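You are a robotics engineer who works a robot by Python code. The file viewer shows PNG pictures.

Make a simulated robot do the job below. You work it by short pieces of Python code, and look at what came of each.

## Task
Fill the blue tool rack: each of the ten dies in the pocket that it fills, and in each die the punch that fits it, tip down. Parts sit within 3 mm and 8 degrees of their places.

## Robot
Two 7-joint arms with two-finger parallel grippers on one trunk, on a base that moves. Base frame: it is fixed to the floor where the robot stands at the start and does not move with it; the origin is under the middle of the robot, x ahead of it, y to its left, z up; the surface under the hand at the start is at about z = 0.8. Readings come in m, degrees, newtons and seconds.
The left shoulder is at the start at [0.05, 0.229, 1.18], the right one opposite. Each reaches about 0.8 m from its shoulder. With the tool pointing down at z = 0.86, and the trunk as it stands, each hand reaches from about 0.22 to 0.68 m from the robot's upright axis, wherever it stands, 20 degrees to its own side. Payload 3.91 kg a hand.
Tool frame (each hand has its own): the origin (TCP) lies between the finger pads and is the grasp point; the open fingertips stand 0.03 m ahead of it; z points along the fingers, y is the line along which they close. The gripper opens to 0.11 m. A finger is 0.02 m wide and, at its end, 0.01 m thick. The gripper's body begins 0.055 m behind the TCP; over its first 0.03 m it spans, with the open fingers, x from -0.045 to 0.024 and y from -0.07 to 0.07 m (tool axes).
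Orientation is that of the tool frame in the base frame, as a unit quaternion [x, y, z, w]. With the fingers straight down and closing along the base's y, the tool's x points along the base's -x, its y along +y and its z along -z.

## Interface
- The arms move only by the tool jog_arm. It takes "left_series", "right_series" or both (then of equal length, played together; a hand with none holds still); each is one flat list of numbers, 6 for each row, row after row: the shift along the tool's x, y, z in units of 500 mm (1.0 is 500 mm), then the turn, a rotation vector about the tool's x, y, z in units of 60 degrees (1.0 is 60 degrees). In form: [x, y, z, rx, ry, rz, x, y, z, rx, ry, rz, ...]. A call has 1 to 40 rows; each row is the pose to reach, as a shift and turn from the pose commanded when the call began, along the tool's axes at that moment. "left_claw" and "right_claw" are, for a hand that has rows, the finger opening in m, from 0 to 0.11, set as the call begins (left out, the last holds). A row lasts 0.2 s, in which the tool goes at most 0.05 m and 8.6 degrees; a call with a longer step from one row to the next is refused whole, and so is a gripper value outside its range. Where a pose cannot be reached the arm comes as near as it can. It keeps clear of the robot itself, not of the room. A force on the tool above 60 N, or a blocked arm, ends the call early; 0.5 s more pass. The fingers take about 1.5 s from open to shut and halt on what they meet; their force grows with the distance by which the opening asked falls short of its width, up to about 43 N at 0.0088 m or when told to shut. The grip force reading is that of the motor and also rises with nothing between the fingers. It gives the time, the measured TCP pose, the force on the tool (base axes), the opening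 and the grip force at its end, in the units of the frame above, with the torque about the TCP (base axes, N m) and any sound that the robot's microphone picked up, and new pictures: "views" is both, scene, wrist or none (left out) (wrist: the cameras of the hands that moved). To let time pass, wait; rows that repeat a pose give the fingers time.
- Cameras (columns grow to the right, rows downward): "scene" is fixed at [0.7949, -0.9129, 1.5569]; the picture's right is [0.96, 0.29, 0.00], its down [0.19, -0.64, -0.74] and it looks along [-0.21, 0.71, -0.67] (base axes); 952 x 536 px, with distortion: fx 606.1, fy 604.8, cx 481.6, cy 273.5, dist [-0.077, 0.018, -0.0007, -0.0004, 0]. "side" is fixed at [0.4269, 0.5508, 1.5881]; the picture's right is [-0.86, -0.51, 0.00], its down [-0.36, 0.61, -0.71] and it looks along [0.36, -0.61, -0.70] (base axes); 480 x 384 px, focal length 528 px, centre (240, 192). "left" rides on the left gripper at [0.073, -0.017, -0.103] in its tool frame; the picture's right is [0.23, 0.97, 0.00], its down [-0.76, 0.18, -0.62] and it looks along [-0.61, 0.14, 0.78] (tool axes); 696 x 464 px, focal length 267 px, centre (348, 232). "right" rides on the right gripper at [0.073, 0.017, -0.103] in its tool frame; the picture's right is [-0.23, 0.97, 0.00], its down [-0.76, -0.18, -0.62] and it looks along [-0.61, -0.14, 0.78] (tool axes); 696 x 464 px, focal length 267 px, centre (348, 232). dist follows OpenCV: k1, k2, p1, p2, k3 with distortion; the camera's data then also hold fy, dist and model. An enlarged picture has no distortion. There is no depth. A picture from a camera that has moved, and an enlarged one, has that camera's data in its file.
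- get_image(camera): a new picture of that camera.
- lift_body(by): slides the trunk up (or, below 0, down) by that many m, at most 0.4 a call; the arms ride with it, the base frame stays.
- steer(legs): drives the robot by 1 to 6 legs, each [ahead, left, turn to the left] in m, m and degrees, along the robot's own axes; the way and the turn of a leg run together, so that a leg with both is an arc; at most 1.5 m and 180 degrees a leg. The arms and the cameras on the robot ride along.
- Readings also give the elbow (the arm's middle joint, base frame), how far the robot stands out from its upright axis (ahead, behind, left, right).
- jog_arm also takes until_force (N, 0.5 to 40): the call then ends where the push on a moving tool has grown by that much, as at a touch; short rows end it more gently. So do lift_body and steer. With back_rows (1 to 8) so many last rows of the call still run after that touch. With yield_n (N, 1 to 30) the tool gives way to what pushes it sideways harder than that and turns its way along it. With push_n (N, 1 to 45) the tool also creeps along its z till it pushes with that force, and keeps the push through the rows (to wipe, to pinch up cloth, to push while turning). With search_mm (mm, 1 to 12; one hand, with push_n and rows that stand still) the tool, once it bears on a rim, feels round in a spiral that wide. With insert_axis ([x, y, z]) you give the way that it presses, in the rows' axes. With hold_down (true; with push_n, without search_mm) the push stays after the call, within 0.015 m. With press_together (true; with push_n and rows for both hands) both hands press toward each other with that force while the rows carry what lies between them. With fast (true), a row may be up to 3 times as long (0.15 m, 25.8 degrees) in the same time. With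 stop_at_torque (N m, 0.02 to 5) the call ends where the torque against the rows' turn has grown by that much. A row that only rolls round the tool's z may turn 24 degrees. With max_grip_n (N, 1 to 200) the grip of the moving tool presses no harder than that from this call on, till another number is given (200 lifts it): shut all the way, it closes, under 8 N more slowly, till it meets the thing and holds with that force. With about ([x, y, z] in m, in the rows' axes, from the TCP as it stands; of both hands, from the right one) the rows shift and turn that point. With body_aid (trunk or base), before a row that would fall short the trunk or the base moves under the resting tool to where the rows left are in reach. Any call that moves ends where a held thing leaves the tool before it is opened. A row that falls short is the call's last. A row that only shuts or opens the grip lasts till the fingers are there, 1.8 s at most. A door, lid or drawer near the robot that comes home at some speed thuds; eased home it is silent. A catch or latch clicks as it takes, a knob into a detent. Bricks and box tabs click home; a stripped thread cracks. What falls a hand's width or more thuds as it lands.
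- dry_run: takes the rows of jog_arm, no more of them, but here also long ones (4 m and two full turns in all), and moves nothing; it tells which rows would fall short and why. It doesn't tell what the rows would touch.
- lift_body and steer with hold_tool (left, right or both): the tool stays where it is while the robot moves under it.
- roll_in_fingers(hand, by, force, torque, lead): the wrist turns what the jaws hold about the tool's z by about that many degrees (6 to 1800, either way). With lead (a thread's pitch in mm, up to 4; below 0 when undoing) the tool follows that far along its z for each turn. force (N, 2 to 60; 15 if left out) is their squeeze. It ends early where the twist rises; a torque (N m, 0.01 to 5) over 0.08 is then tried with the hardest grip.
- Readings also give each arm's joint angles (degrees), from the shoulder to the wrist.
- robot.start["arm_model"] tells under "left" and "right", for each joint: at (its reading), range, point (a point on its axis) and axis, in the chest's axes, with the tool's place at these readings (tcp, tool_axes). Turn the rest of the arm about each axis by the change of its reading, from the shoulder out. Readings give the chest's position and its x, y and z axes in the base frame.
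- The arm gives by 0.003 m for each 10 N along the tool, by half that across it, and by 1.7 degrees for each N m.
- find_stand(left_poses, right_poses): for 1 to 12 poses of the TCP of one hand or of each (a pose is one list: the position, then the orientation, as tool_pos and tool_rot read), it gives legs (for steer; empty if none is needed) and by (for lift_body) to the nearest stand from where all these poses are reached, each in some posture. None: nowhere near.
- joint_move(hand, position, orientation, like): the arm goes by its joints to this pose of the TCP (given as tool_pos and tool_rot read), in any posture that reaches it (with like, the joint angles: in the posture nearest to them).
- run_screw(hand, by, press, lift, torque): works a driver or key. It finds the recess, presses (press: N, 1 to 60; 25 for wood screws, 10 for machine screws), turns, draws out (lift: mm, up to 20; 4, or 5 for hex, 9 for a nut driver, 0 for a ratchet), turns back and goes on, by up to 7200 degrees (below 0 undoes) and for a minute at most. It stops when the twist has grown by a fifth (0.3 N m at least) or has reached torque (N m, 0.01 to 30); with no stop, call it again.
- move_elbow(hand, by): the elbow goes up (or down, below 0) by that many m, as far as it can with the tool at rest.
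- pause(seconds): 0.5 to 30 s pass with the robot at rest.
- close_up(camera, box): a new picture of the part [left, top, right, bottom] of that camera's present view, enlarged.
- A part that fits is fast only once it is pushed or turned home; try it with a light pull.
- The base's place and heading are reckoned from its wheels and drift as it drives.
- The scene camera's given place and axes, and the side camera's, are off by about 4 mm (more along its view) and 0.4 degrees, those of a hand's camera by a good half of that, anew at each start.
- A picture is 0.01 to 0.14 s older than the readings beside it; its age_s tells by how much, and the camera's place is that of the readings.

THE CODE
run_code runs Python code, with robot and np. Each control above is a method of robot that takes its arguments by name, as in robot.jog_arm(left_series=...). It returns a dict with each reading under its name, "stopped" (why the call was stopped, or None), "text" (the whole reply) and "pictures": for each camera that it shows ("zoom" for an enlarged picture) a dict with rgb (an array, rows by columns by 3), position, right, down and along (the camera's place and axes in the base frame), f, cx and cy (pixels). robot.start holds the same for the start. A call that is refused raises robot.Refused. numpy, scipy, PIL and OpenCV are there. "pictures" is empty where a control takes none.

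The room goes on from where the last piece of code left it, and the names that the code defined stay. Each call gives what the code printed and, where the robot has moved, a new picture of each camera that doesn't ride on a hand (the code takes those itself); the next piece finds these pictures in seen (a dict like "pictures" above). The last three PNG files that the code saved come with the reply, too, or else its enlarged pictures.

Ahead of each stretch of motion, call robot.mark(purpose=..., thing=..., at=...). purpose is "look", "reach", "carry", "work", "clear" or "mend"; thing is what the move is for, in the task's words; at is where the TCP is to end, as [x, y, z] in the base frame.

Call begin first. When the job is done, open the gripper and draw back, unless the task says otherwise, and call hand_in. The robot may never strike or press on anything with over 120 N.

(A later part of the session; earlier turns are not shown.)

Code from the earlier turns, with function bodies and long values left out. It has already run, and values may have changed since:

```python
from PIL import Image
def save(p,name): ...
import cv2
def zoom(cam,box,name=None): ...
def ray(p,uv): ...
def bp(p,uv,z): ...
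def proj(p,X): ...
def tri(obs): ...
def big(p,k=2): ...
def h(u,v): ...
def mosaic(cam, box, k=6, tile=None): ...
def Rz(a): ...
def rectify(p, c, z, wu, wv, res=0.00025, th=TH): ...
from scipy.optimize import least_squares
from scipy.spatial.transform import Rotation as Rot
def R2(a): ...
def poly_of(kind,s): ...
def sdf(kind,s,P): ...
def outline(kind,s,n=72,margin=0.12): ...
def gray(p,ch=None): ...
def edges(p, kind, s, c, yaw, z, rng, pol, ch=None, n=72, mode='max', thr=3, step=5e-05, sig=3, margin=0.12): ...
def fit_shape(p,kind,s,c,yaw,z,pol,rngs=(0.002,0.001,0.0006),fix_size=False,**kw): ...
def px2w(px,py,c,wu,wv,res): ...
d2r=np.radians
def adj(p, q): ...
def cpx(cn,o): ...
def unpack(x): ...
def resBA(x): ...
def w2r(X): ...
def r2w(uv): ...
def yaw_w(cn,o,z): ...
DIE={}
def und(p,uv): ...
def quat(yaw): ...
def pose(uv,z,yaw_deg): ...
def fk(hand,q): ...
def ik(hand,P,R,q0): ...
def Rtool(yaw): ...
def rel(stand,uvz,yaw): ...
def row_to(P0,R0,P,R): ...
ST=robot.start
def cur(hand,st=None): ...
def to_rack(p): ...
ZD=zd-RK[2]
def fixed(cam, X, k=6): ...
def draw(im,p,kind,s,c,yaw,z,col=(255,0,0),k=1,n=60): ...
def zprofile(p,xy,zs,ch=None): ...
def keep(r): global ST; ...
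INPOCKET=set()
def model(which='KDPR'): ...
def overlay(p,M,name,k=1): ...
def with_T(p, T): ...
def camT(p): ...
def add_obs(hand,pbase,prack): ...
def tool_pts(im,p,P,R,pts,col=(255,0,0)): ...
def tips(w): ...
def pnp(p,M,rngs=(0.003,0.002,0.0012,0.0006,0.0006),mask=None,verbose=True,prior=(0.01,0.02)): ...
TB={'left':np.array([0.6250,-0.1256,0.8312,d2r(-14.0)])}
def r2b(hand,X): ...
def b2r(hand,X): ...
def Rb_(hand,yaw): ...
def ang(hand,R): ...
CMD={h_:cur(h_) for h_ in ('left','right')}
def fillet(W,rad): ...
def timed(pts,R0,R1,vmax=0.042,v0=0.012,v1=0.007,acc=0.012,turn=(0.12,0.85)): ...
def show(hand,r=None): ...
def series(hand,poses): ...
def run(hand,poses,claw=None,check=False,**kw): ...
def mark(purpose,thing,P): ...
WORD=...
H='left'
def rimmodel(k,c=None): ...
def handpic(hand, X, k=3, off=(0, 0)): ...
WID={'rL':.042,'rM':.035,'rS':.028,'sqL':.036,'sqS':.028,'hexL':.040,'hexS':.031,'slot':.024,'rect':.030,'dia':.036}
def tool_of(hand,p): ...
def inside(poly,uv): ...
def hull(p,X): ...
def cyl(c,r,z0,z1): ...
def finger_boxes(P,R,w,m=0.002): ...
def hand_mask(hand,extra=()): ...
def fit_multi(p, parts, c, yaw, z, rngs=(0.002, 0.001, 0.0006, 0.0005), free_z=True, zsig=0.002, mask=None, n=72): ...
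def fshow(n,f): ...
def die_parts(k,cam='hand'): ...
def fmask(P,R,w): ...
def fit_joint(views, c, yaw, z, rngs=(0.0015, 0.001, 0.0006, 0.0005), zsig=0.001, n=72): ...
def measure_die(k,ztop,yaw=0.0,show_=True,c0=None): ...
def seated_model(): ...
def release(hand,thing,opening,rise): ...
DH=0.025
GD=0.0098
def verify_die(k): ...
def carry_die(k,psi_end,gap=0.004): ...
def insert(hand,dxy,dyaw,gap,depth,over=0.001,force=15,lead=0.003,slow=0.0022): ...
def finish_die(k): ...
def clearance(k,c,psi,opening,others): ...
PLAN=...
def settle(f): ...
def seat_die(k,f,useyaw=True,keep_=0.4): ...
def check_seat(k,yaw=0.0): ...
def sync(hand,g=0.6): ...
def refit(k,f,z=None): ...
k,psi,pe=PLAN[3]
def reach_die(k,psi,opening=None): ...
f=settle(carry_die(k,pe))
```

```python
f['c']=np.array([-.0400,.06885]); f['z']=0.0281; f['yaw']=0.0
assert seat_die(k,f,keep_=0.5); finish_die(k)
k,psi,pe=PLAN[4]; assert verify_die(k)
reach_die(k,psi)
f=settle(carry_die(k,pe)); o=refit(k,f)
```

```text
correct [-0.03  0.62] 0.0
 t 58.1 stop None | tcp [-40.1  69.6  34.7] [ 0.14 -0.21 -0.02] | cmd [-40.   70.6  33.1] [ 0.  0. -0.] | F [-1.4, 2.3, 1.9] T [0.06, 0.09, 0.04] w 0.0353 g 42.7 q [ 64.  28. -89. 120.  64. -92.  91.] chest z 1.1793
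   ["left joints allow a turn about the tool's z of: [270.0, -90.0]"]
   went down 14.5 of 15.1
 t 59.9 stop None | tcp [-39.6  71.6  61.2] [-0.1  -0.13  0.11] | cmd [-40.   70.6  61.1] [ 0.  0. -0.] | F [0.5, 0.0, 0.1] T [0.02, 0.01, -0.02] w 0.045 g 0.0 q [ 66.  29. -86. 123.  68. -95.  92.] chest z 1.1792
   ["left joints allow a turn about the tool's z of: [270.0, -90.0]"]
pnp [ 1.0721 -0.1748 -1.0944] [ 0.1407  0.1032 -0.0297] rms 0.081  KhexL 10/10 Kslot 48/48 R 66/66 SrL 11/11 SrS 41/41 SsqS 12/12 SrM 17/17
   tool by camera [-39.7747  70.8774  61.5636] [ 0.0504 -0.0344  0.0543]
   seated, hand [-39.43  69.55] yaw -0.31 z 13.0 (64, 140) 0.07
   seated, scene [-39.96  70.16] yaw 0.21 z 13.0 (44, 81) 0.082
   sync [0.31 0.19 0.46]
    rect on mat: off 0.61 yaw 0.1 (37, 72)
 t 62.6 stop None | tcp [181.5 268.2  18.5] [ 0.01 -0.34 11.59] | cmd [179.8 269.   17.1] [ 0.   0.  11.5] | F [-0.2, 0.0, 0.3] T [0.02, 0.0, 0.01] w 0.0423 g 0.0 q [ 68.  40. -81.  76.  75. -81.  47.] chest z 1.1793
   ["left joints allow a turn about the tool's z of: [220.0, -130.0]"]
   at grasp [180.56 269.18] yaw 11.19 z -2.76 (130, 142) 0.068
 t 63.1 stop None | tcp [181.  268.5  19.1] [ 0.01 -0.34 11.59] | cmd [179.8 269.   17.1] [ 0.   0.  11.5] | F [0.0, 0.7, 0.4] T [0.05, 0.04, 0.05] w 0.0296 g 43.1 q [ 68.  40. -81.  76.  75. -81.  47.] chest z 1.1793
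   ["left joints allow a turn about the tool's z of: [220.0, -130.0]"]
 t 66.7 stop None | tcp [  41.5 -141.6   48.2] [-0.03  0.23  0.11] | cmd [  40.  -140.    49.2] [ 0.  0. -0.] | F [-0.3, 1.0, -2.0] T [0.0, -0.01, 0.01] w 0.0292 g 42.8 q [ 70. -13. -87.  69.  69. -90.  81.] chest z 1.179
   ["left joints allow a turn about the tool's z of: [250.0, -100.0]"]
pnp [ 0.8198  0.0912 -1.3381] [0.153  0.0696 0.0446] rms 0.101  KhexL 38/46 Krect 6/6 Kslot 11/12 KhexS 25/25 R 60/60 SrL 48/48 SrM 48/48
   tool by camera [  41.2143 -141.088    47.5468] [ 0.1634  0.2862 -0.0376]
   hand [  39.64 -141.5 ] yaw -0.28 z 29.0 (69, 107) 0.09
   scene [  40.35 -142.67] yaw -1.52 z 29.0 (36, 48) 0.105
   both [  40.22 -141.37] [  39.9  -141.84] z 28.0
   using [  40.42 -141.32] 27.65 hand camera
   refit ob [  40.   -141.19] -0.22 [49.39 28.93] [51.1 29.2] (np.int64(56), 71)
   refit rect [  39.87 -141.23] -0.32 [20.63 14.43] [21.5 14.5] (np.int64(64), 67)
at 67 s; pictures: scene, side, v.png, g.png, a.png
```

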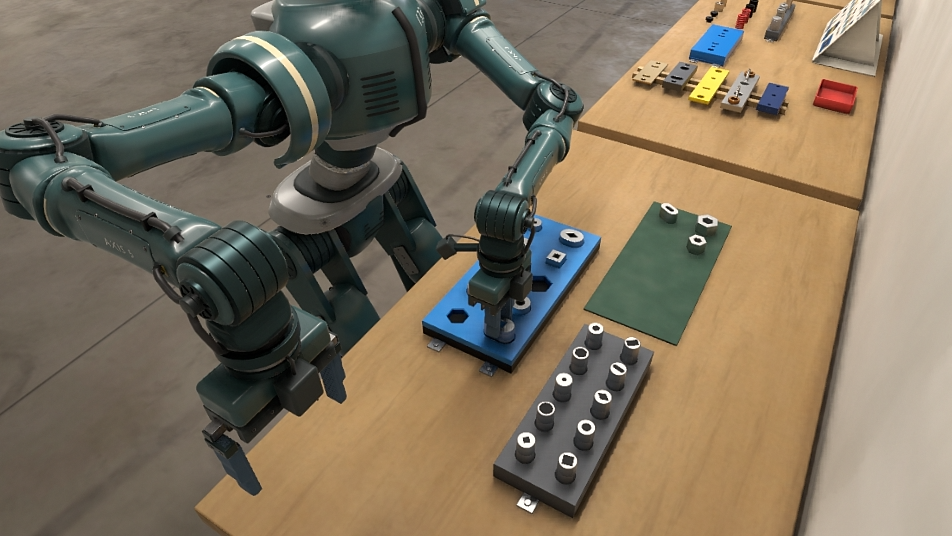

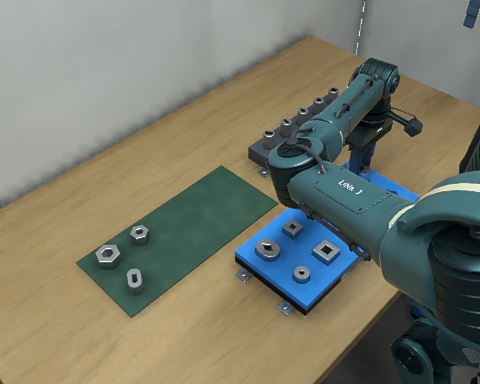

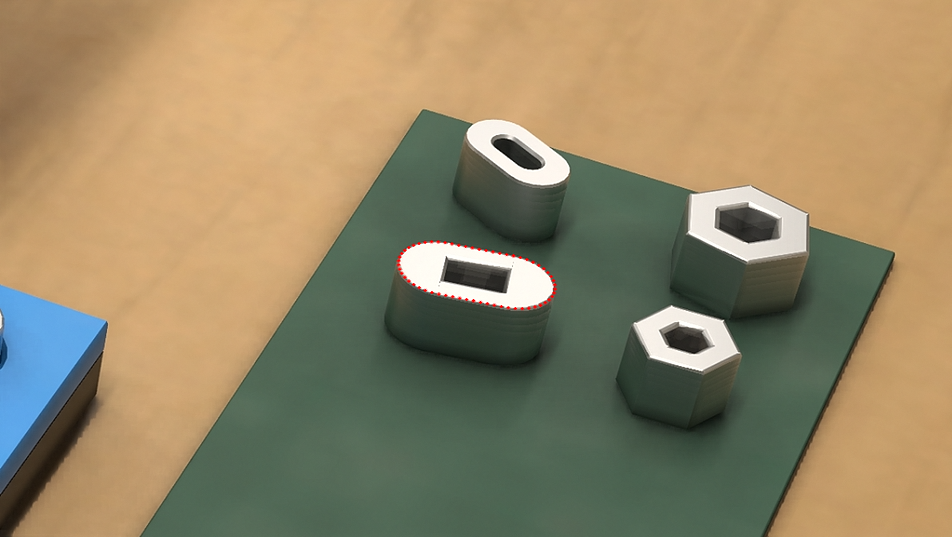

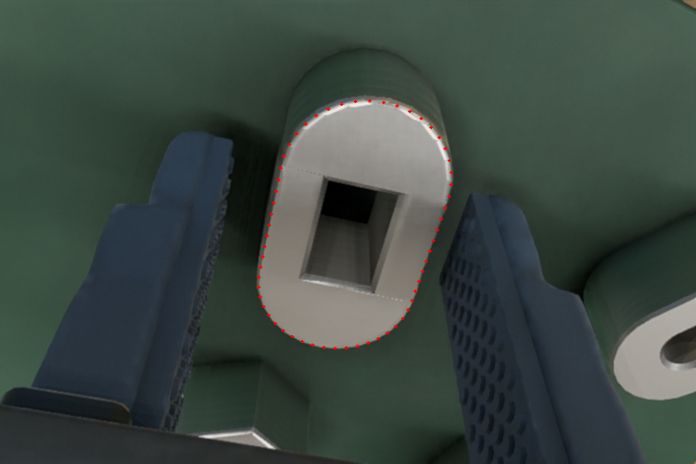

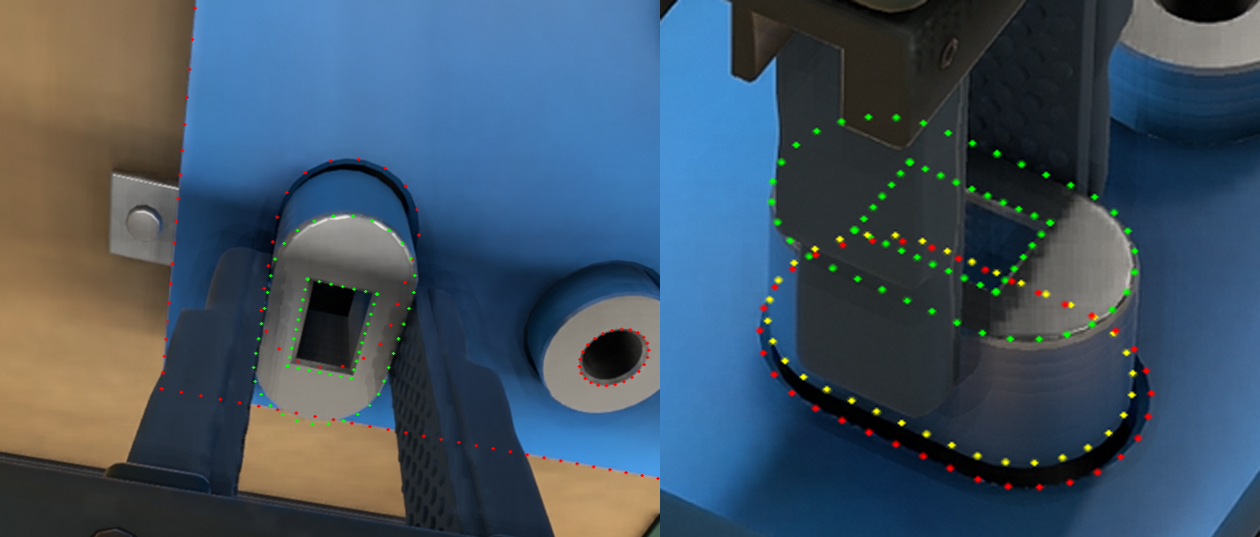

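```python
def in_frame(p,P,R):
    o=dict(p); o['position']=(p['position']-P)@R
    for kk in ('right','down','along'): o[kk]=p[kk]@R
    return o
def fit6(views,P,R,rngs=(0.0012,0.0008,0.0006,0.0005),sig_pos=0.003,sig_tilt=0.1,n=72,free=(1,1,1,1,1,1)):
    # views=[(picture,[(kind,size,z,pol,ch,mode,thr,select)],mask)], outlines in the part's own frame
    q=np.zeros(6); free=np.array(free,float)
    def pose(q): return P+q[:3]/1000,Rot.from_rotvec(q[3:]*np.pi/180).as_matrix()@R
    for p,parts,mask in views:
        for pt in parts: gray(p,pt[4])
    for rng in rngs:
        Pq,Rq=pose(q); E=[]
        for vi,(p,parts,mask) in enumerate(views):
            pp=in_frame(p,Pq,Rq)
            for kind,s,z,pol,ch,mode,thr,sel in parts:
                uv=edges(pp,kind,s,np.zeros(2),0,z,rng,pol,ch=ch,mode=mode,thr=thr,sig=4,n=n)
                if len(uv) and mask is not None: uv=uv[mask(p,uv)]
                if len(uv) and sel:
                    X=bp(pp,uv,z)[:,:2]; e=1e-5; N=np.c_[sdf(kind,s,X+[e,0])-sdf(kind,s,X),sdf(kind,s,X+[0,e])-sdf(kind,s,X)]/e
                    d=pp['position'][:2]/np.linalg.norm(pp['position'][:2]); uv=uv[sel*(N@d)>0.2]
                if len(uv): E.append((vi,p,kind,s,z,uv))
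        def res(q):
            Pq,Rq=pose(q); return [sdf(kind,s,bp(in_frame(p,Pq,Rq),uv,z)[:,:2])*1000 for vi,p,kind,s,z,uv in E]
        def res2(q):
            e=np.concatenate(res(q)); fs=max(0.12,rng*250); e=np.sign(e)*fs*np.sqrt(np.log1p((e/fs)**2))
            return np.r_[e,q[:3]*0.3/(sig_pos*1000),q[3:]*0.3/np.degrees(sig_tilt),q*(1-free)*100]
        q=least_squares(res2,q).x
    es=res(q); Pq,Rq=pose(q)
    print('   fit6',np.round(Pq*1000,2),np.round(Rot.from_matrix(Rq).as_euler('xyz',degrees=True),2),['%d:%d/%d'%(a[0],(np.abs(x)<0.2).sum(),len(x)) for a,x in zip(E,es)])
    return Pq,Rq
def die6(k,f):
    v=DIE[k]; top=[(v['kind'],v['s'],0,0,0,'near',6,0),(v['hk'],v['hs'],0,0,0,'outer',6,0)]
    foot=[(v['kind'],v['s']+0.0008,-DH+0.0004,-1,2,'max',8,1)]
    fm=fmask(f['Pt'],f['Rt'],ST['left_width'])
    P,R=np.r_[f['c'],f['z']],Rz(f['yaw'])
    fit6([(f['pL'],top,None)],P,R)
    P,R=fit6([(f['pL'],top+foot,None),(f['ps'],top+foot,fm)],P,R,rngs=(0.002,0.0012,0.0008,0.0006,0.0005))
    ims=[]
    for p in (f['pL'],f['ps']):
        pp=in_frame(p,P,R); im=p['rgb'].copy()
        for kind,s,z,*_ in top+foot: draw(im,pp,kind,s,np.zeros(2),0,z,(0,255,0) if z==0 else (255,255,0),n=30)
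        u,v_=proj(p,P-[0,0,0.008])[0].astype(int); ims.append(cv2.resize(im[max(0,v_-150):v_+150,u-150:u+150],(660,660),interpolation=cv2.INTER_CUBIC))
    Image.fromarray(np.hstack(ims)).save('a.png'); return P,R
f['c']=np.array([.040,-.1412]); f['yaw']=d2r(-.25)
P6,R6=die6(k,f); print(P6-R6[:,2]*DH)
```

```text
fit6 [  40.33 -141.07   26.71] [-0.26  1.5  -0.06] ['0:60/71', '0:51/67']
   fit6 [  40.04 -141.13   27.17] [-0.05  1.22  0.05] ['0:58/72', '0:51/67', '0:16/31', '1:13/26', '1:19/22', '1:5/18']
[ 0.0395 -0.1412  0.0022]
at 67 s; pictures: a.png
```

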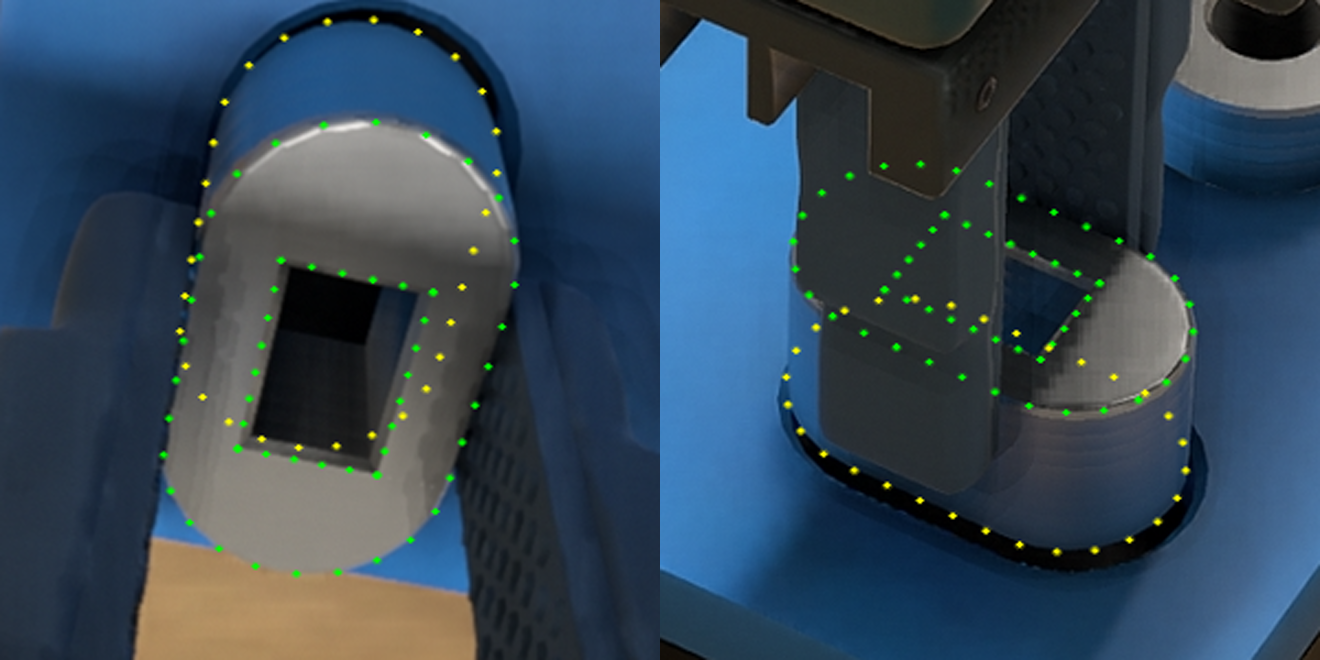

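```python
f['c']=np.array([.0398,-.14115]); f['z']=0.0272; f['yaw']=0.0
assert seat_die(k,f,keep_=0.6); finish_die(k)
k,psi,pe=PLAN[5]; assert verify_die(k)
reach_die(k,psi)
f=settle(carry_die(k,pe)); P6,R6=die6(k,f); print(P6-R6[:,2]*DH)
```

```text
correct [0.69 0.71] 0.0
 t 68.4 stop None | tcp [  41.7 -138.6   34.4] [-0.01  0.11  0.11] | cmd [  40.7 -139.3   34. ] [ 0.  0. -0.] | F [-1.7, 0.5, -0.2] T [0.02, 0.0, 0.01] w 0.0292 g 43.0 q [ 69. -13. -88.  68.  69. -88.  80.] chest z 1.1817
   ["left joints allow a turn about the tool's z of: [250.0, -100.0]"]
   went down 13.8 of 14.2
 t 69.8 stop None | tcp [  40.8 -139.3   62.5] [ 0.17 -0.44 -0.01] | cmd [  40.7 -139.3   62. ] [ 0.  0. -0.] | F [-0.8, 0.3, 0.1] T [-0.04, 0.01, -0.04] w 0.0395 g 0.1 q [ 71. -12. -86.  70.  70. -91.  82.] chest z 1.1816
   ["left joints allow a turn about the tool's z of: [250.0, -100.0]"]
pnp [ 0.6812  0.5824 -2.2016] [0.0972 0.0257 0.007 ] rms 0.112  KhexL 40/46 Kslot 20/21 KhexS 26/26 R 66/66 SrL 48/48 SsqS 9/18 SrM 48/48
   tool by camera [  40.5477 -139.6463   61.2453] [ 0.2696 -0.2117 -0.0513]
   seated, hand [  40.24 -140.16] yaw -0.95 z 13.0 (78, 133) 0.11
   seated, scene [  39.68 -140.33] yaw 0.22 z 13.0 (50, 65) 0.088
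   sync [-0.22 -0.32 -0.75]
    slot on mat: off 0.1 yaw -0.1 (68, 72)
 t 73.4 stop None | tcp [170.9 342.1  20.8] [ -0.12  -0.3  -30.92] | cmd [170.  344.1  17.1] [  0.   0. -31.] | F [0.4, 0.6, 0.5] T [-0.02, 0.0, 0.01] w 0.0365 g 0.0 q [ 69.  49. -83.  76.  79. -78.  -4.] chest z 1.1823
   ["left joints allow a turn about the tool's z of: [170.0, -180.0]"]
   at grasp [170.47 344.11] yaw -31.24 z -2.27 (136, 141) 0.056
 t 74.2 stop None | tcp [171.  342.1  21. ] [ -0.12  -0.3  -30.92] | cmd [170.  344.1  17.1] [  0.   0. -31.] | F [0.4, -0.2, 0.1] T [0.02, -0.05, 0.03] w 0.0231 g 43.0 q [ 69.  49. -83.  76.  79. -78.  -4.] chest z 1.1823
   ["left joints allow a turn about the tool's z of: [170.0, -180.0]"]
 t 77.6 stop None | tcp [-39.   -0.   50.2] [-0.33 -0.16 -0.01] | cmd [-40.    0.   49.2] [0. 0. 0.] | F [-0.2, 0.4, -1.3] T [-0.02, -0.02, 0.03] w 0.0231 g 43.0 q [ 68.  15. -90. 112.  68. -93.  97.] chest z 1.18
   ["left joints allow a turn about the tool's z of: [270.0, -90.0]"]
pnp [ 1.0208 -0.8613 -0.5324] [0.044  0.1263 0.1053] rms 0.12  KhexL 11/11 Kslot 7/7 KhexS 18/18 R 86/86 SrL 48/48 SrS 47/48 SsqL 39/48
   tool by camera [-39.9763   0.1108  48.4411] [-0.081   0.1608  0.0411]
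   hand [-43.3   -0.38] yaw 0.07 z 29.0 (99, 129) 0.091
   scene [-41.    -1.02] yaw -5.86 z 29.0 (26, 29) 0.077
   both [-42.45  -0.19] [-41.86   0.54] z 27.49
   using [-43.04  -0.32] 28.54 hand camera
   fit6 [-41.68  -0.03  26.98] [-0.37  1.03  0.18] ['0:56/66', '0:69/71']
   fit6 [-41.87  -0.08  27.42] [0.9  0.74 0.17] ['0:51/65', '0:64/71', '0:8/21', '1:14/22', '1:10/16', '1:28/32']
[-0.0422  0.0003  0.0024]
at 78 s; pictures: scene, side, v.png, g.png, a.png
```

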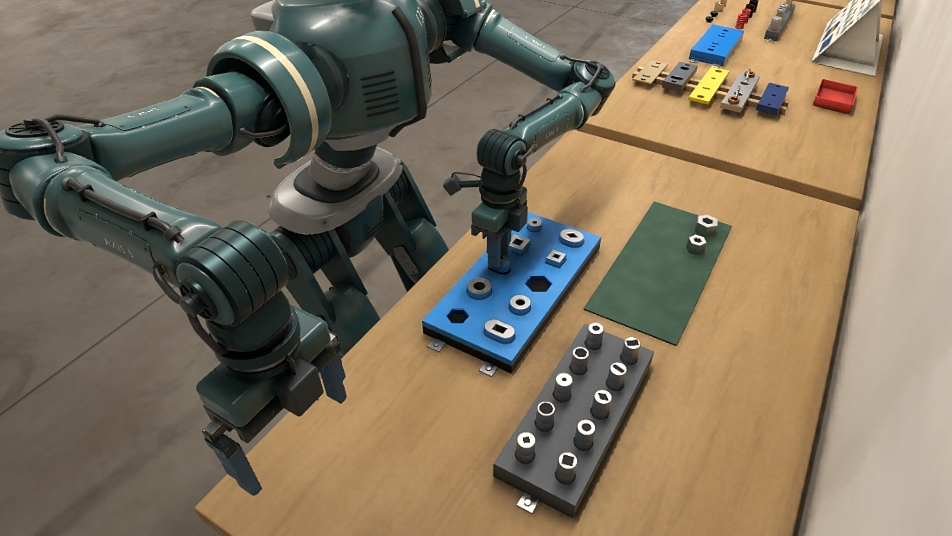

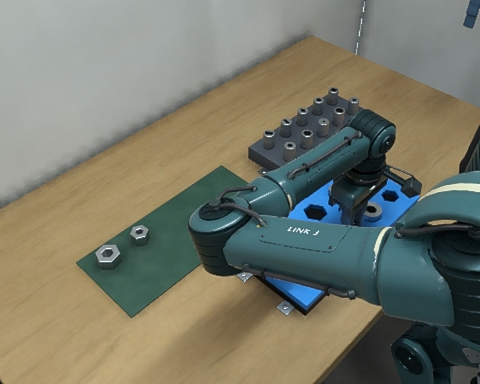

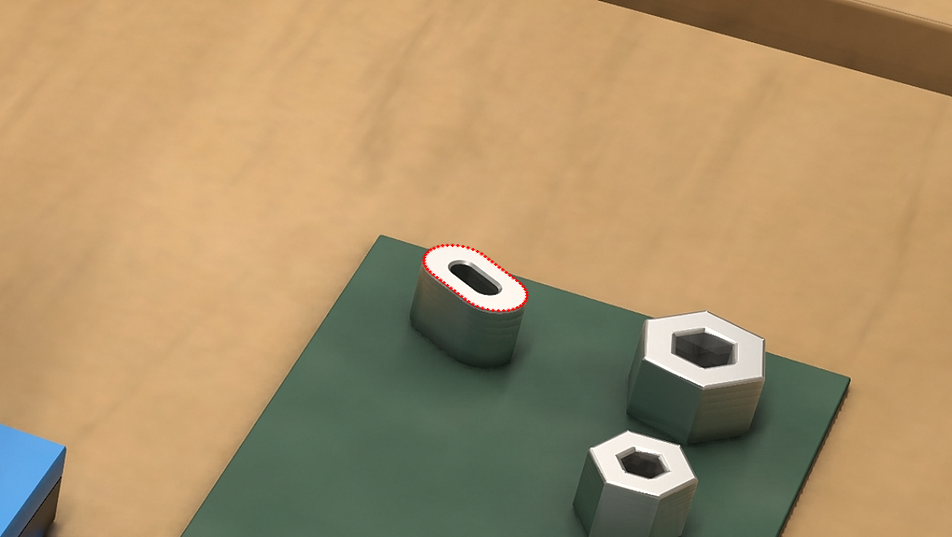

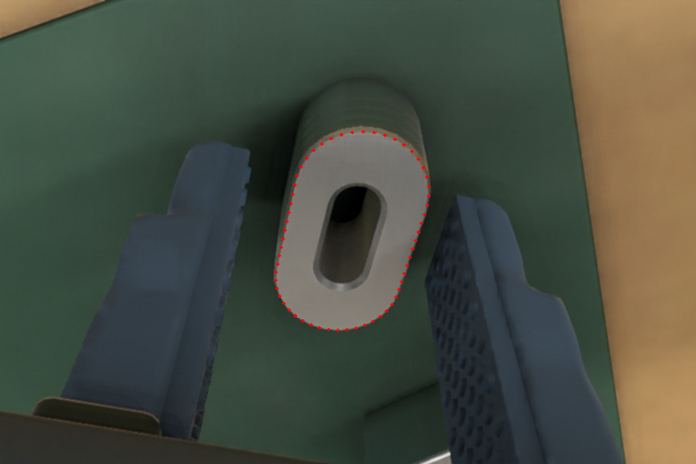

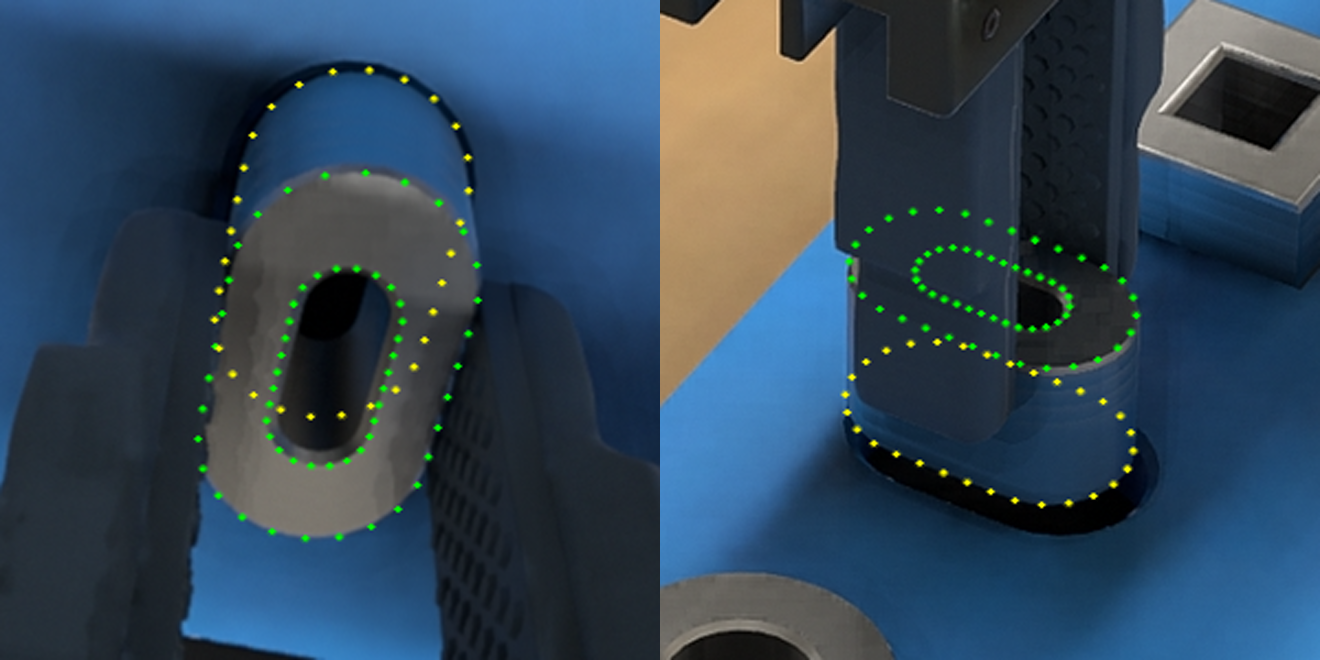

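```python
def from6(f,P6,R6):
    g=dict(f); foot=P6-R6[:,2]*DH; g['c']=(0.35*P6+0.65*foot)[:2]; g['z']=P6[2]; g['yaw']=Rot.from_matrix(R6).as_euler('xyz')[2]; return g
f=from6(f,P6,R6)
assert seat_die(k,f,keep_=0.6); finish_die(k)
k,psi,pe=PLAN[6]; assert verify_die(k)
reach_die(k,psi)
f=settle(carry_die(k,pe,gap=0.005)); P6,R6=die6(k,f); print(P6-R6[:,2]*DH)
```

```text
correct [ 2.09 -0.13] 0.0
 t 79.4 stop None | tcp [-38.4  -0.3  36. ] [ 0.13 -0.1   0.11] | cmd [-37.9  -0.1  33.8] [0. 0. 0.] | F [0.2, 3.2, 4.2] T [0.06, 0.0, -0.01] w 0.0231 g 42.7 q [ 66.  15. -91. 111.  66. -92.  96.] chest z 1.1801
   ["left joints allow a turn about the tool's z of: [270.0, -90.0]"]
   went down 14.2 of 14.4
 t 81.3 stop None | tcp [-37.4  -0.7  62.6] [ 0.03 -0.23  0.11] | cmd [-37.9  -0.1  61.8] [0. 0. 0.] | F [0.2, -0.9, 0.4] T [0.05, 0.0, 0.01] w 0.0329 g 0.2 q [ 68.  15. -88. 113.  69. -94.  97.] chest z 1.18
   ["left joints allow a turn about the tool's z of: [270.0, -80.0]"]
pnp [ 0.4445  0.1106 -0.9037] [0.1506 0.1272 0.0462] rms 0.118  KhexL 19/19 KhexS 24/24 R 91/91 SrL 48/48 SrS 45/46 Sdia 12/12 SrM 13/13 SsqL 23/48 Srect 15/20
   tool by camera [-37.2009  -0.3915  61.1482] [ 0.1501 -0.0071  0.062 ]
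   seated, hand [-40.03  -0.4 ] yaw -0.21 z 13.0 (124, 134) 0.077
   seated, scene [-40.01  -0.54] yaw -0.21 z 13.0 (52, 54) 0.072
   sync [ 0.62 -0.43 -0.63]
    hexS on mat: off 0.32 yaw 1.6 (32, 68)
 t 84.5 stop None | tcp [249.6 271.7  18.5] [ 0.13 -0.22  4.13] | cmd [249.9 271.   17.1] [0.  0.  4.2] | F [0.7, -0.5, 0.8] T [0.01, 0.02, 0.0] w 0.0432 g 0.0 q [ 72.  27. -82.  48.  78. -80.  26.] chest z 1.1804
   ["left joints allow a turn about the tool's z of: [190.0, -150.0]"]
   at grasp [250.51 271.73] yaw 33.56 z -2.64 (110, 137) 0.053
 t 85.3 stop None | tcp [249.6 271.6  18.6] [ 0.02 -0.23  4.13] | cmd [249.9 271.   17.1] [0.  0.  4.2] | F [0.0, 0.5, 0.1] T [-0.02, 0.0, 0.0] w 0.0305 g 43.1 q [ 72.  27. -82.  48.  78. -80.  26.] chest z 1.1804
   ["left joints allow a turn about the tool's z of: [190.0, -150.0]"]
 t 89.1 stop None | tcp [ -39.9 -141.3   50.8] [  0.26  -0.02 -29.79] | cmd [ -40.  -140.    50.2] [  0.   0. -30.] | F [-0.4, -0.4, -1.7] T [0.0, 0.01, 0.02] w 0.0305 g 43.0 q [ 70. -11. -92.  85.  70. -90.  67.] chest z 1.1781
   ["left joints allow a turn about the tool's z of: [240.0, -120.0]"]
pnp [ 0.255  -2.3869 -2.1813] [ 0.1934 -0.1184  0.0237] rms 0.095  KhexL 46/46 R 63/65 SrL 47/47 SrM 36/36 Sslot 24/24
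   tool by camera [ -40.0588 -141.8444   49.7481] [  0.5014  -0.0655 -29.9272]
   hand [ -40.8 -141.4] yaw 0.53 z 30.0 (84, 126) 0.082
   scene [ -40.31 -141.51] yaw 0.6 z 30.0 (83, 115) 0.091
   both [ -40.63 -141.45] [ -40.47 -141.27] z 29.71
   using [ -40.65 -141.44] 29.75 two views
   fit6 [ -40.47 -141.48   29.31] [ 0.04 -0.72  0.45] ['0:60/67', '0:43/61']
   fit6 [ -40.49 -141.35   30.02] [0.61 0.63 0.91] ['0:50/68', '0:26/64', '0:28/35', '1:41/44', '1:23/69', '1:28/28']
[-0.0408 -0.1411  0.005 ]
at 89 s; pictures: scene, side, v.png, g.png, a.png
```

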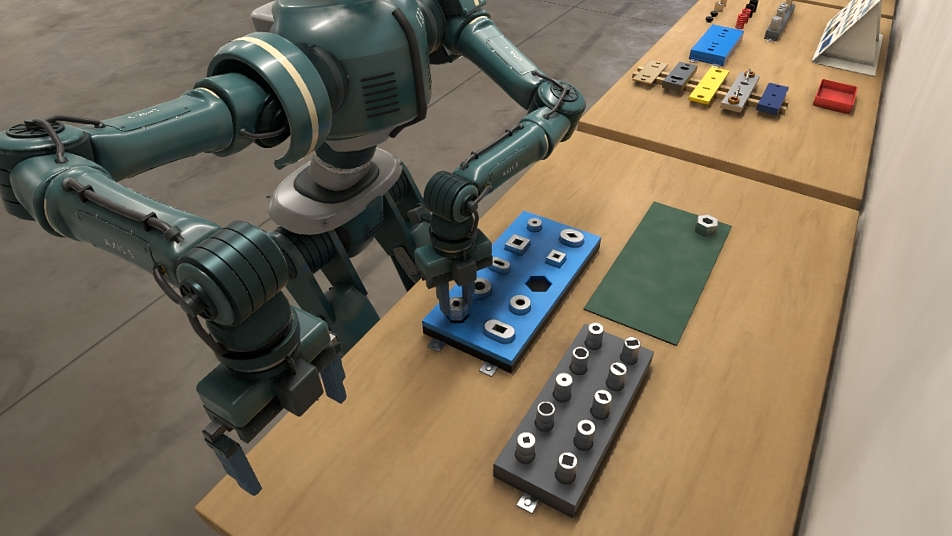

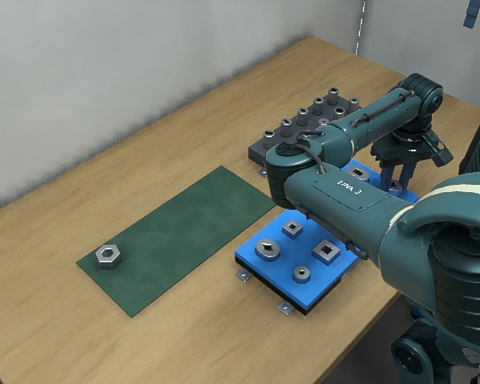

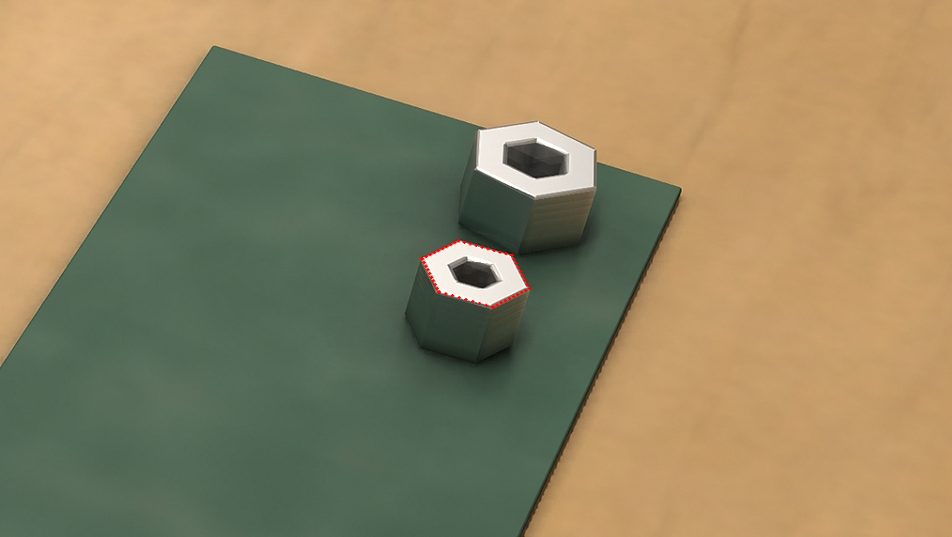

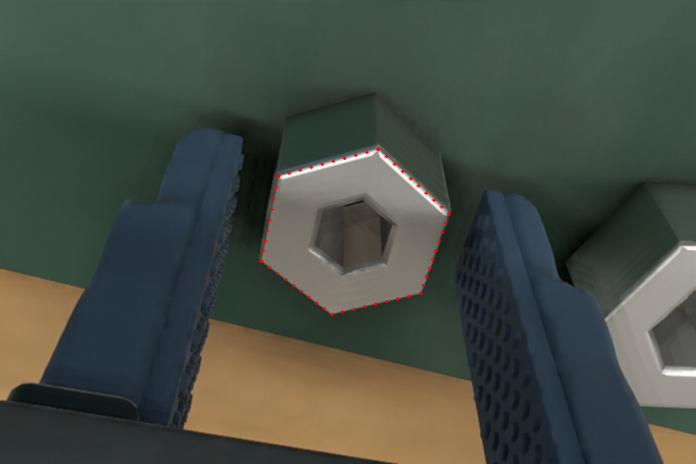

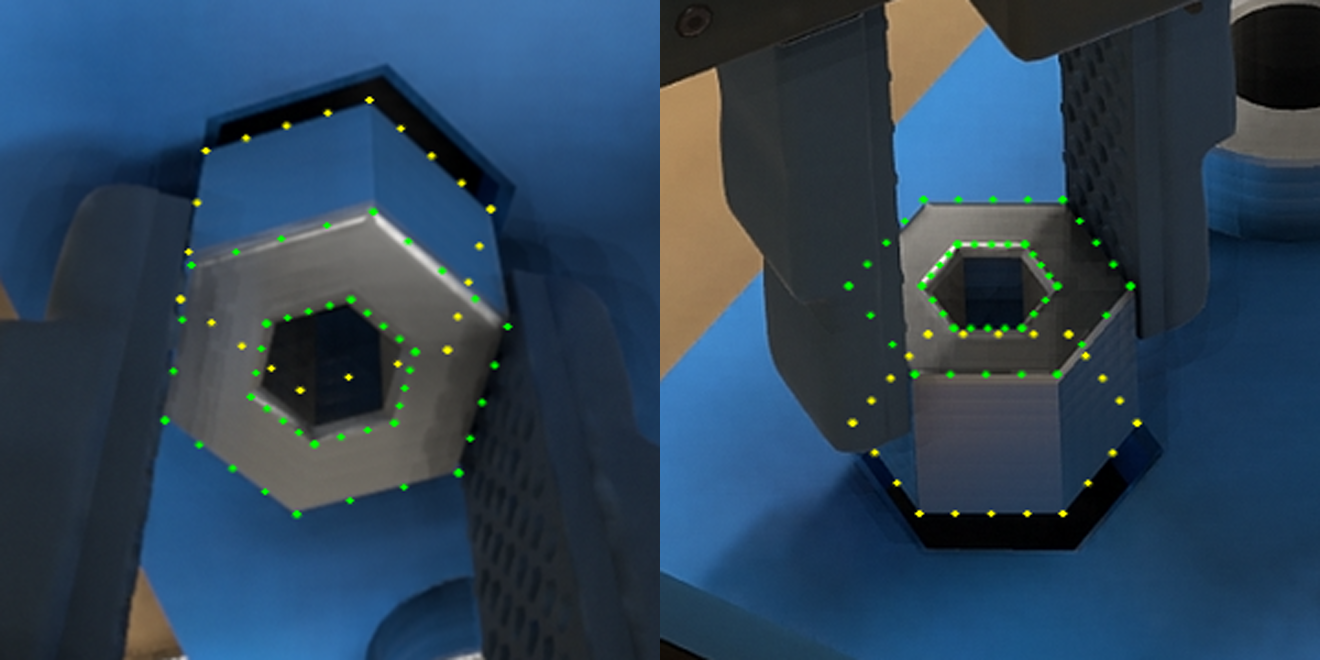

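```python
f=from6(f,P6,R6); f['yaw']=d2r(0.5)
assert seat_die(k,f,keep_=0.45); finish_die(k)
k,psi,pe=PLAN[7]; ok=verify_die(k)
assert ok
reach_die(k,psi)
f=settle(carry_die(k,pe,gap=0.005)); P6,R6=die6(k,f); print(P6-R6[:,2]*DH)
```

```text
correct [0.64 0.16] -0.5
 t 90.8 stop None | tcp [ -39.6 -140.5   32.7] [  0.34  -0.23 -30.52] | cmd [ -39.4 -139.8   32.2] [  0.    0.  -30.5] | F [0.0, 0.4, 1.1] T [0.01, -0.02, 0.01] w 0.0305 g 42.5 q [ 69. -11. -94.  84.  69. -89.  66.] chest z 1.1781
   ["left joints allow a turn about the tool's z of: [240.0, -130.0]"]
   went down 18.1 of 17.0
 t 92.2 stop None | tcp [ -37.1 -138.7   60.6] [  0.19  -0.17 -30.41] | cmd [ -39.4 -139.8   60.2] [  0.    0.  -30.5] | F [0.2, -0.8, 0.7] T [-0.01, 0.0, 0.03] w 0.0404 g 0.2 q [ 71. -11. -91.  86.  71. -92.  67.] chest z 1.178
   ["left joints allow a turn about the tool's z of: [240.0, -120.0]"]
pnp [-0.0526 -1.258  -1.4697] [ 0.164  -0.033  -0.0175] rms 0.099  KhexL 45/46 R 71/72 SrL 47/47 SrM 38/38 Srect 15/15 Sslot 48/48
   tool by camera [ -38.2335 -139.8937   60.1841] [  0.4818  -0.0893 -30.4303]
   seated, hand [ -40.07 -140.32] yaw 0.01 z 13.0 (58, 132) 0.066
   seated, scene [ -40.52 -139.98] yaw -1.4 z 13.0 (65, 124) 0.104
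   sync [ 1.08 -0.33  0.01]
    hexL on mat: off 0.8 yaw 0.4 (42, 60)
 t 96.2 stop None | tcp [250.3 343.7  19.8] [  0.03  -0.11 -16.49] | cmd [250.2 344.   17.1] [  0.    0.  -16.2] | F [0.6, -0.2, 0.7] T [0.05, -0.02, -0.01] w 0.0527 g 0.1 q [ 72.  32. -81.  44.  80. -79.  -4.] chest z 1.1798
   ["left joints allow a turn about the tool's z of: [160.0, -170.0]"]
   at grasp [251.73 345.15] yaw 14.25 z -3.76 (98, 138) 0.077
 t 97.0 stop None | tcp [248.6 345.   19.5] [  0.06  -0.22 -15.91] | cmd [250.2 344.   17.1] [  0.    0.  -16.2] | F [-0.2, 1.7, -0.3] T [-0.03, 0.04, 0.02] w 0.0394 g 43.0 q [ 72.  32. -81.  44.  80. -79.  -4.] chest z 1.1798
   ["left joints allow a turn about the tool's z of: [160.0, -170.0]"]
 t 100.5 stop None | tcp [38.7  0.2 51.6] [  0.4   -0.08 -29.94] | cmd [40.  -0.  50.2] [  0.   0. -30.] | F [1.0, -0.2, -2.5] T [0.01, 0.02, 0.01] w 0.0394 g 43.4 q [ 72.  14. -89.  97.  72. -89.  54.] chest z 1.1824
   ["left joints allow a turn about the tool's z of: [220.0, -130.0]"]
pnp [-0.7288 -1.6303 -1.1575] [ 0.0948 -0.0363  0.0461] rms 0.104  R 27/27 SrL 47/47 SsqS 37/48 Sdia 22/27 SrM 23/23 Srect 12/14 Sslot 31/32
   tool by camera [38.7875 -0.5326 49.8982] [  0.4006  -0.0311 -29.8779]
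   hand [38.41 -0.49] yaw 0.61 z 30.0 (82, 118) 0.106
   scene [39.84 -1.99] yaw -0.25 z 30.0 (61, 96) 0.088
   both [39.16 -0.72] [39.25 -0.65] z 28.7
   using [38.41 -0.49] 30.0 hand camera
   fit6 [39.65 -0.91 28.48] [1.21 0.71 0.45] ['0:62/71', '0:32/65']
   fit6 [39.41 -0.84 28.88] [0.98 0.65 0.18] ['0:63/71', '0:29/64', '0:26/34', '1:33/46', '1:45/59', '1:28/30']
[ 0.0391 -0.0004  0.0039]
at 100 s; pictures: scene, side, v.png, g.png, a.png
```

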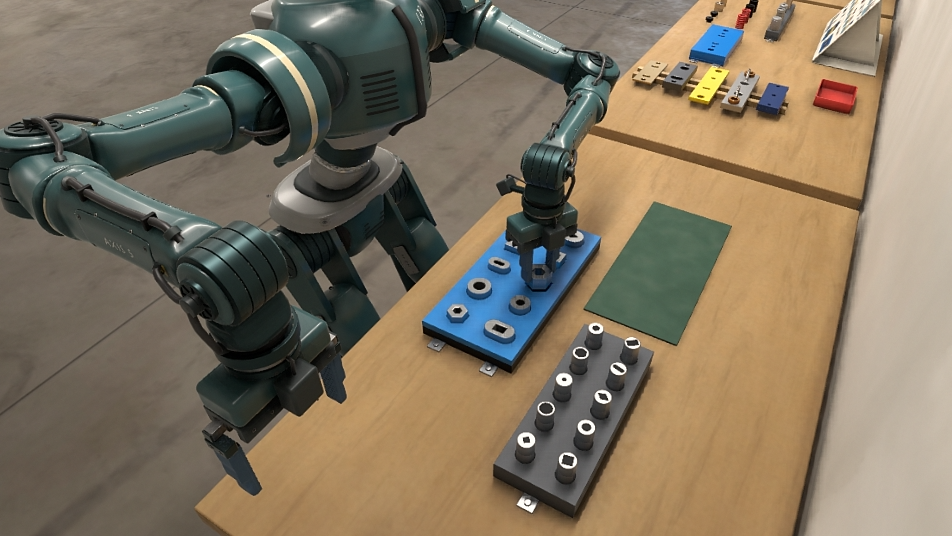

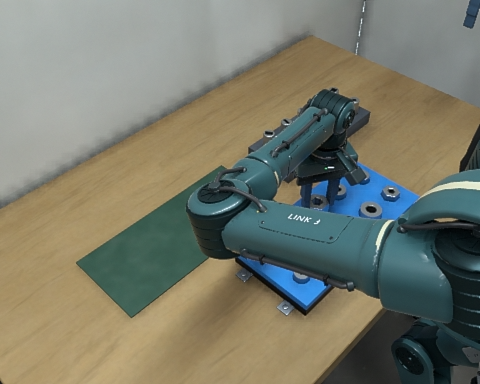

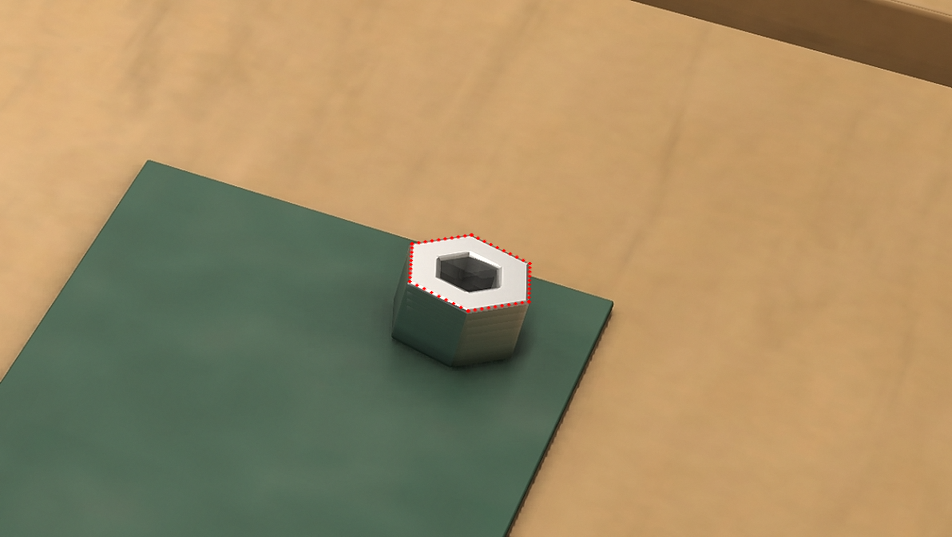

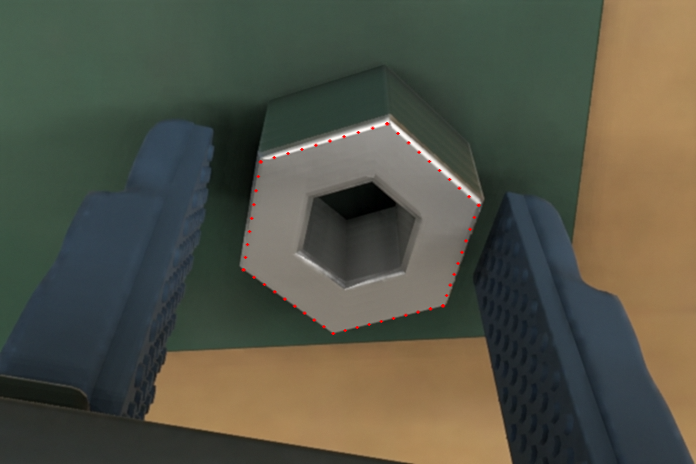

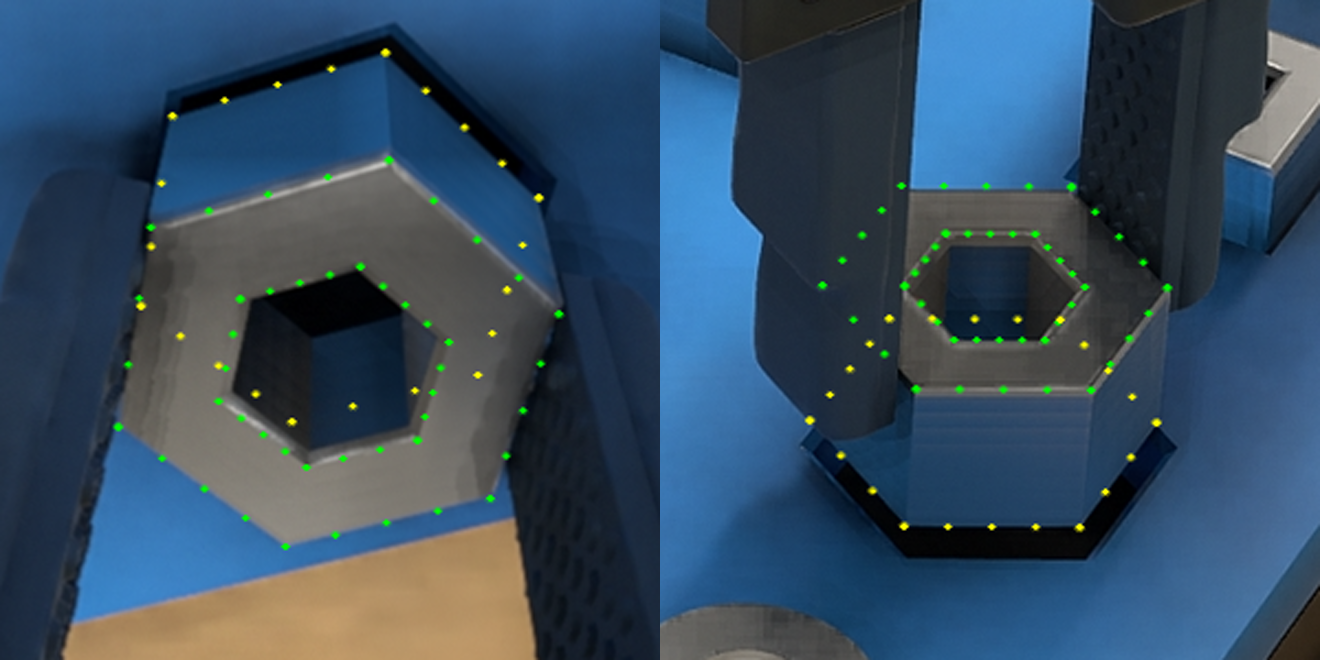

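```python
f=from6(f,P6,R6); f['yaw']=0.0
assert seat_die(k,f,keep_=0.45)
P0,R0=CMD[H]; Pend=r2b(H,[0.0,0.50,0.13])
poses=[(P0,R0)]+timed(fillet([P0,P0+[0,0,0.075],Pend],[(0.05,0.12)]),R0,Rb_(H,0),v0=0.008,turn=(0.2,0.9))
q=np.array(ST['left_joint angles']); Rc=Rz(d2r(ST['robot x, y, heading'][2]))
q,e,m=ik('left',Rc.T@(Pend-ST['chest position']),Rc.T@poses[-1][1],q); print(np.round(q),e,m,b2r(H,Rc@fk('left',q)[2][3]+ST['chest position']))
mark('clear','large hexagonal die',Pend)
r=run(H,poses,claw=WID[k]+0.010,check=True)
INPOCKET.add(k); print(b2r(H,ST['left_elbow']))
```

```text
correct [0.1  0.27] 0.0
 t 102.3 stop None | tcp [39.9  1.9 35.6] [  0.4   -0.08 -29.94] | cmd [40.1  0.3 33.3] [  0.   0. -30.] | F [-0.2, 0.8, -0.2] T [-0.04, 0.02, 0.0] w 0.0394 g 42.6 q [ 71.  14. -91.  96.  71. -87.  53.] chest z 1.1786
   ["left joints allow a turn about the tool's z of: [220.0, -140.0]"]
   went down 16.0 of 15.9
[ -3. 104. -14. 105. 100. -70.  12.] 3.59012813058312e-05 38.60836190947643 [-0.2812  0.541   0.4182]
 t 106.3 stop None | tcp [ -2.9 499.8 131.5] [-0.06 -0.47 -0.14] | cmd [  0. 500. 130.] [0. 0. 0.] | F [0.2, -0.6, -1.0] T [0.0, 0.04, -0.02] w 0.0503 g 0.1 q [ 72.  93. -77. 106.  89. -84.  13.] chest z 1.1782
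   ["left joints allow a turn about the tool's z of: [180.0, -150.0]"]
[-0.2956  0.5488  0.35  ]
at 106 s; pictures: scene, side
```

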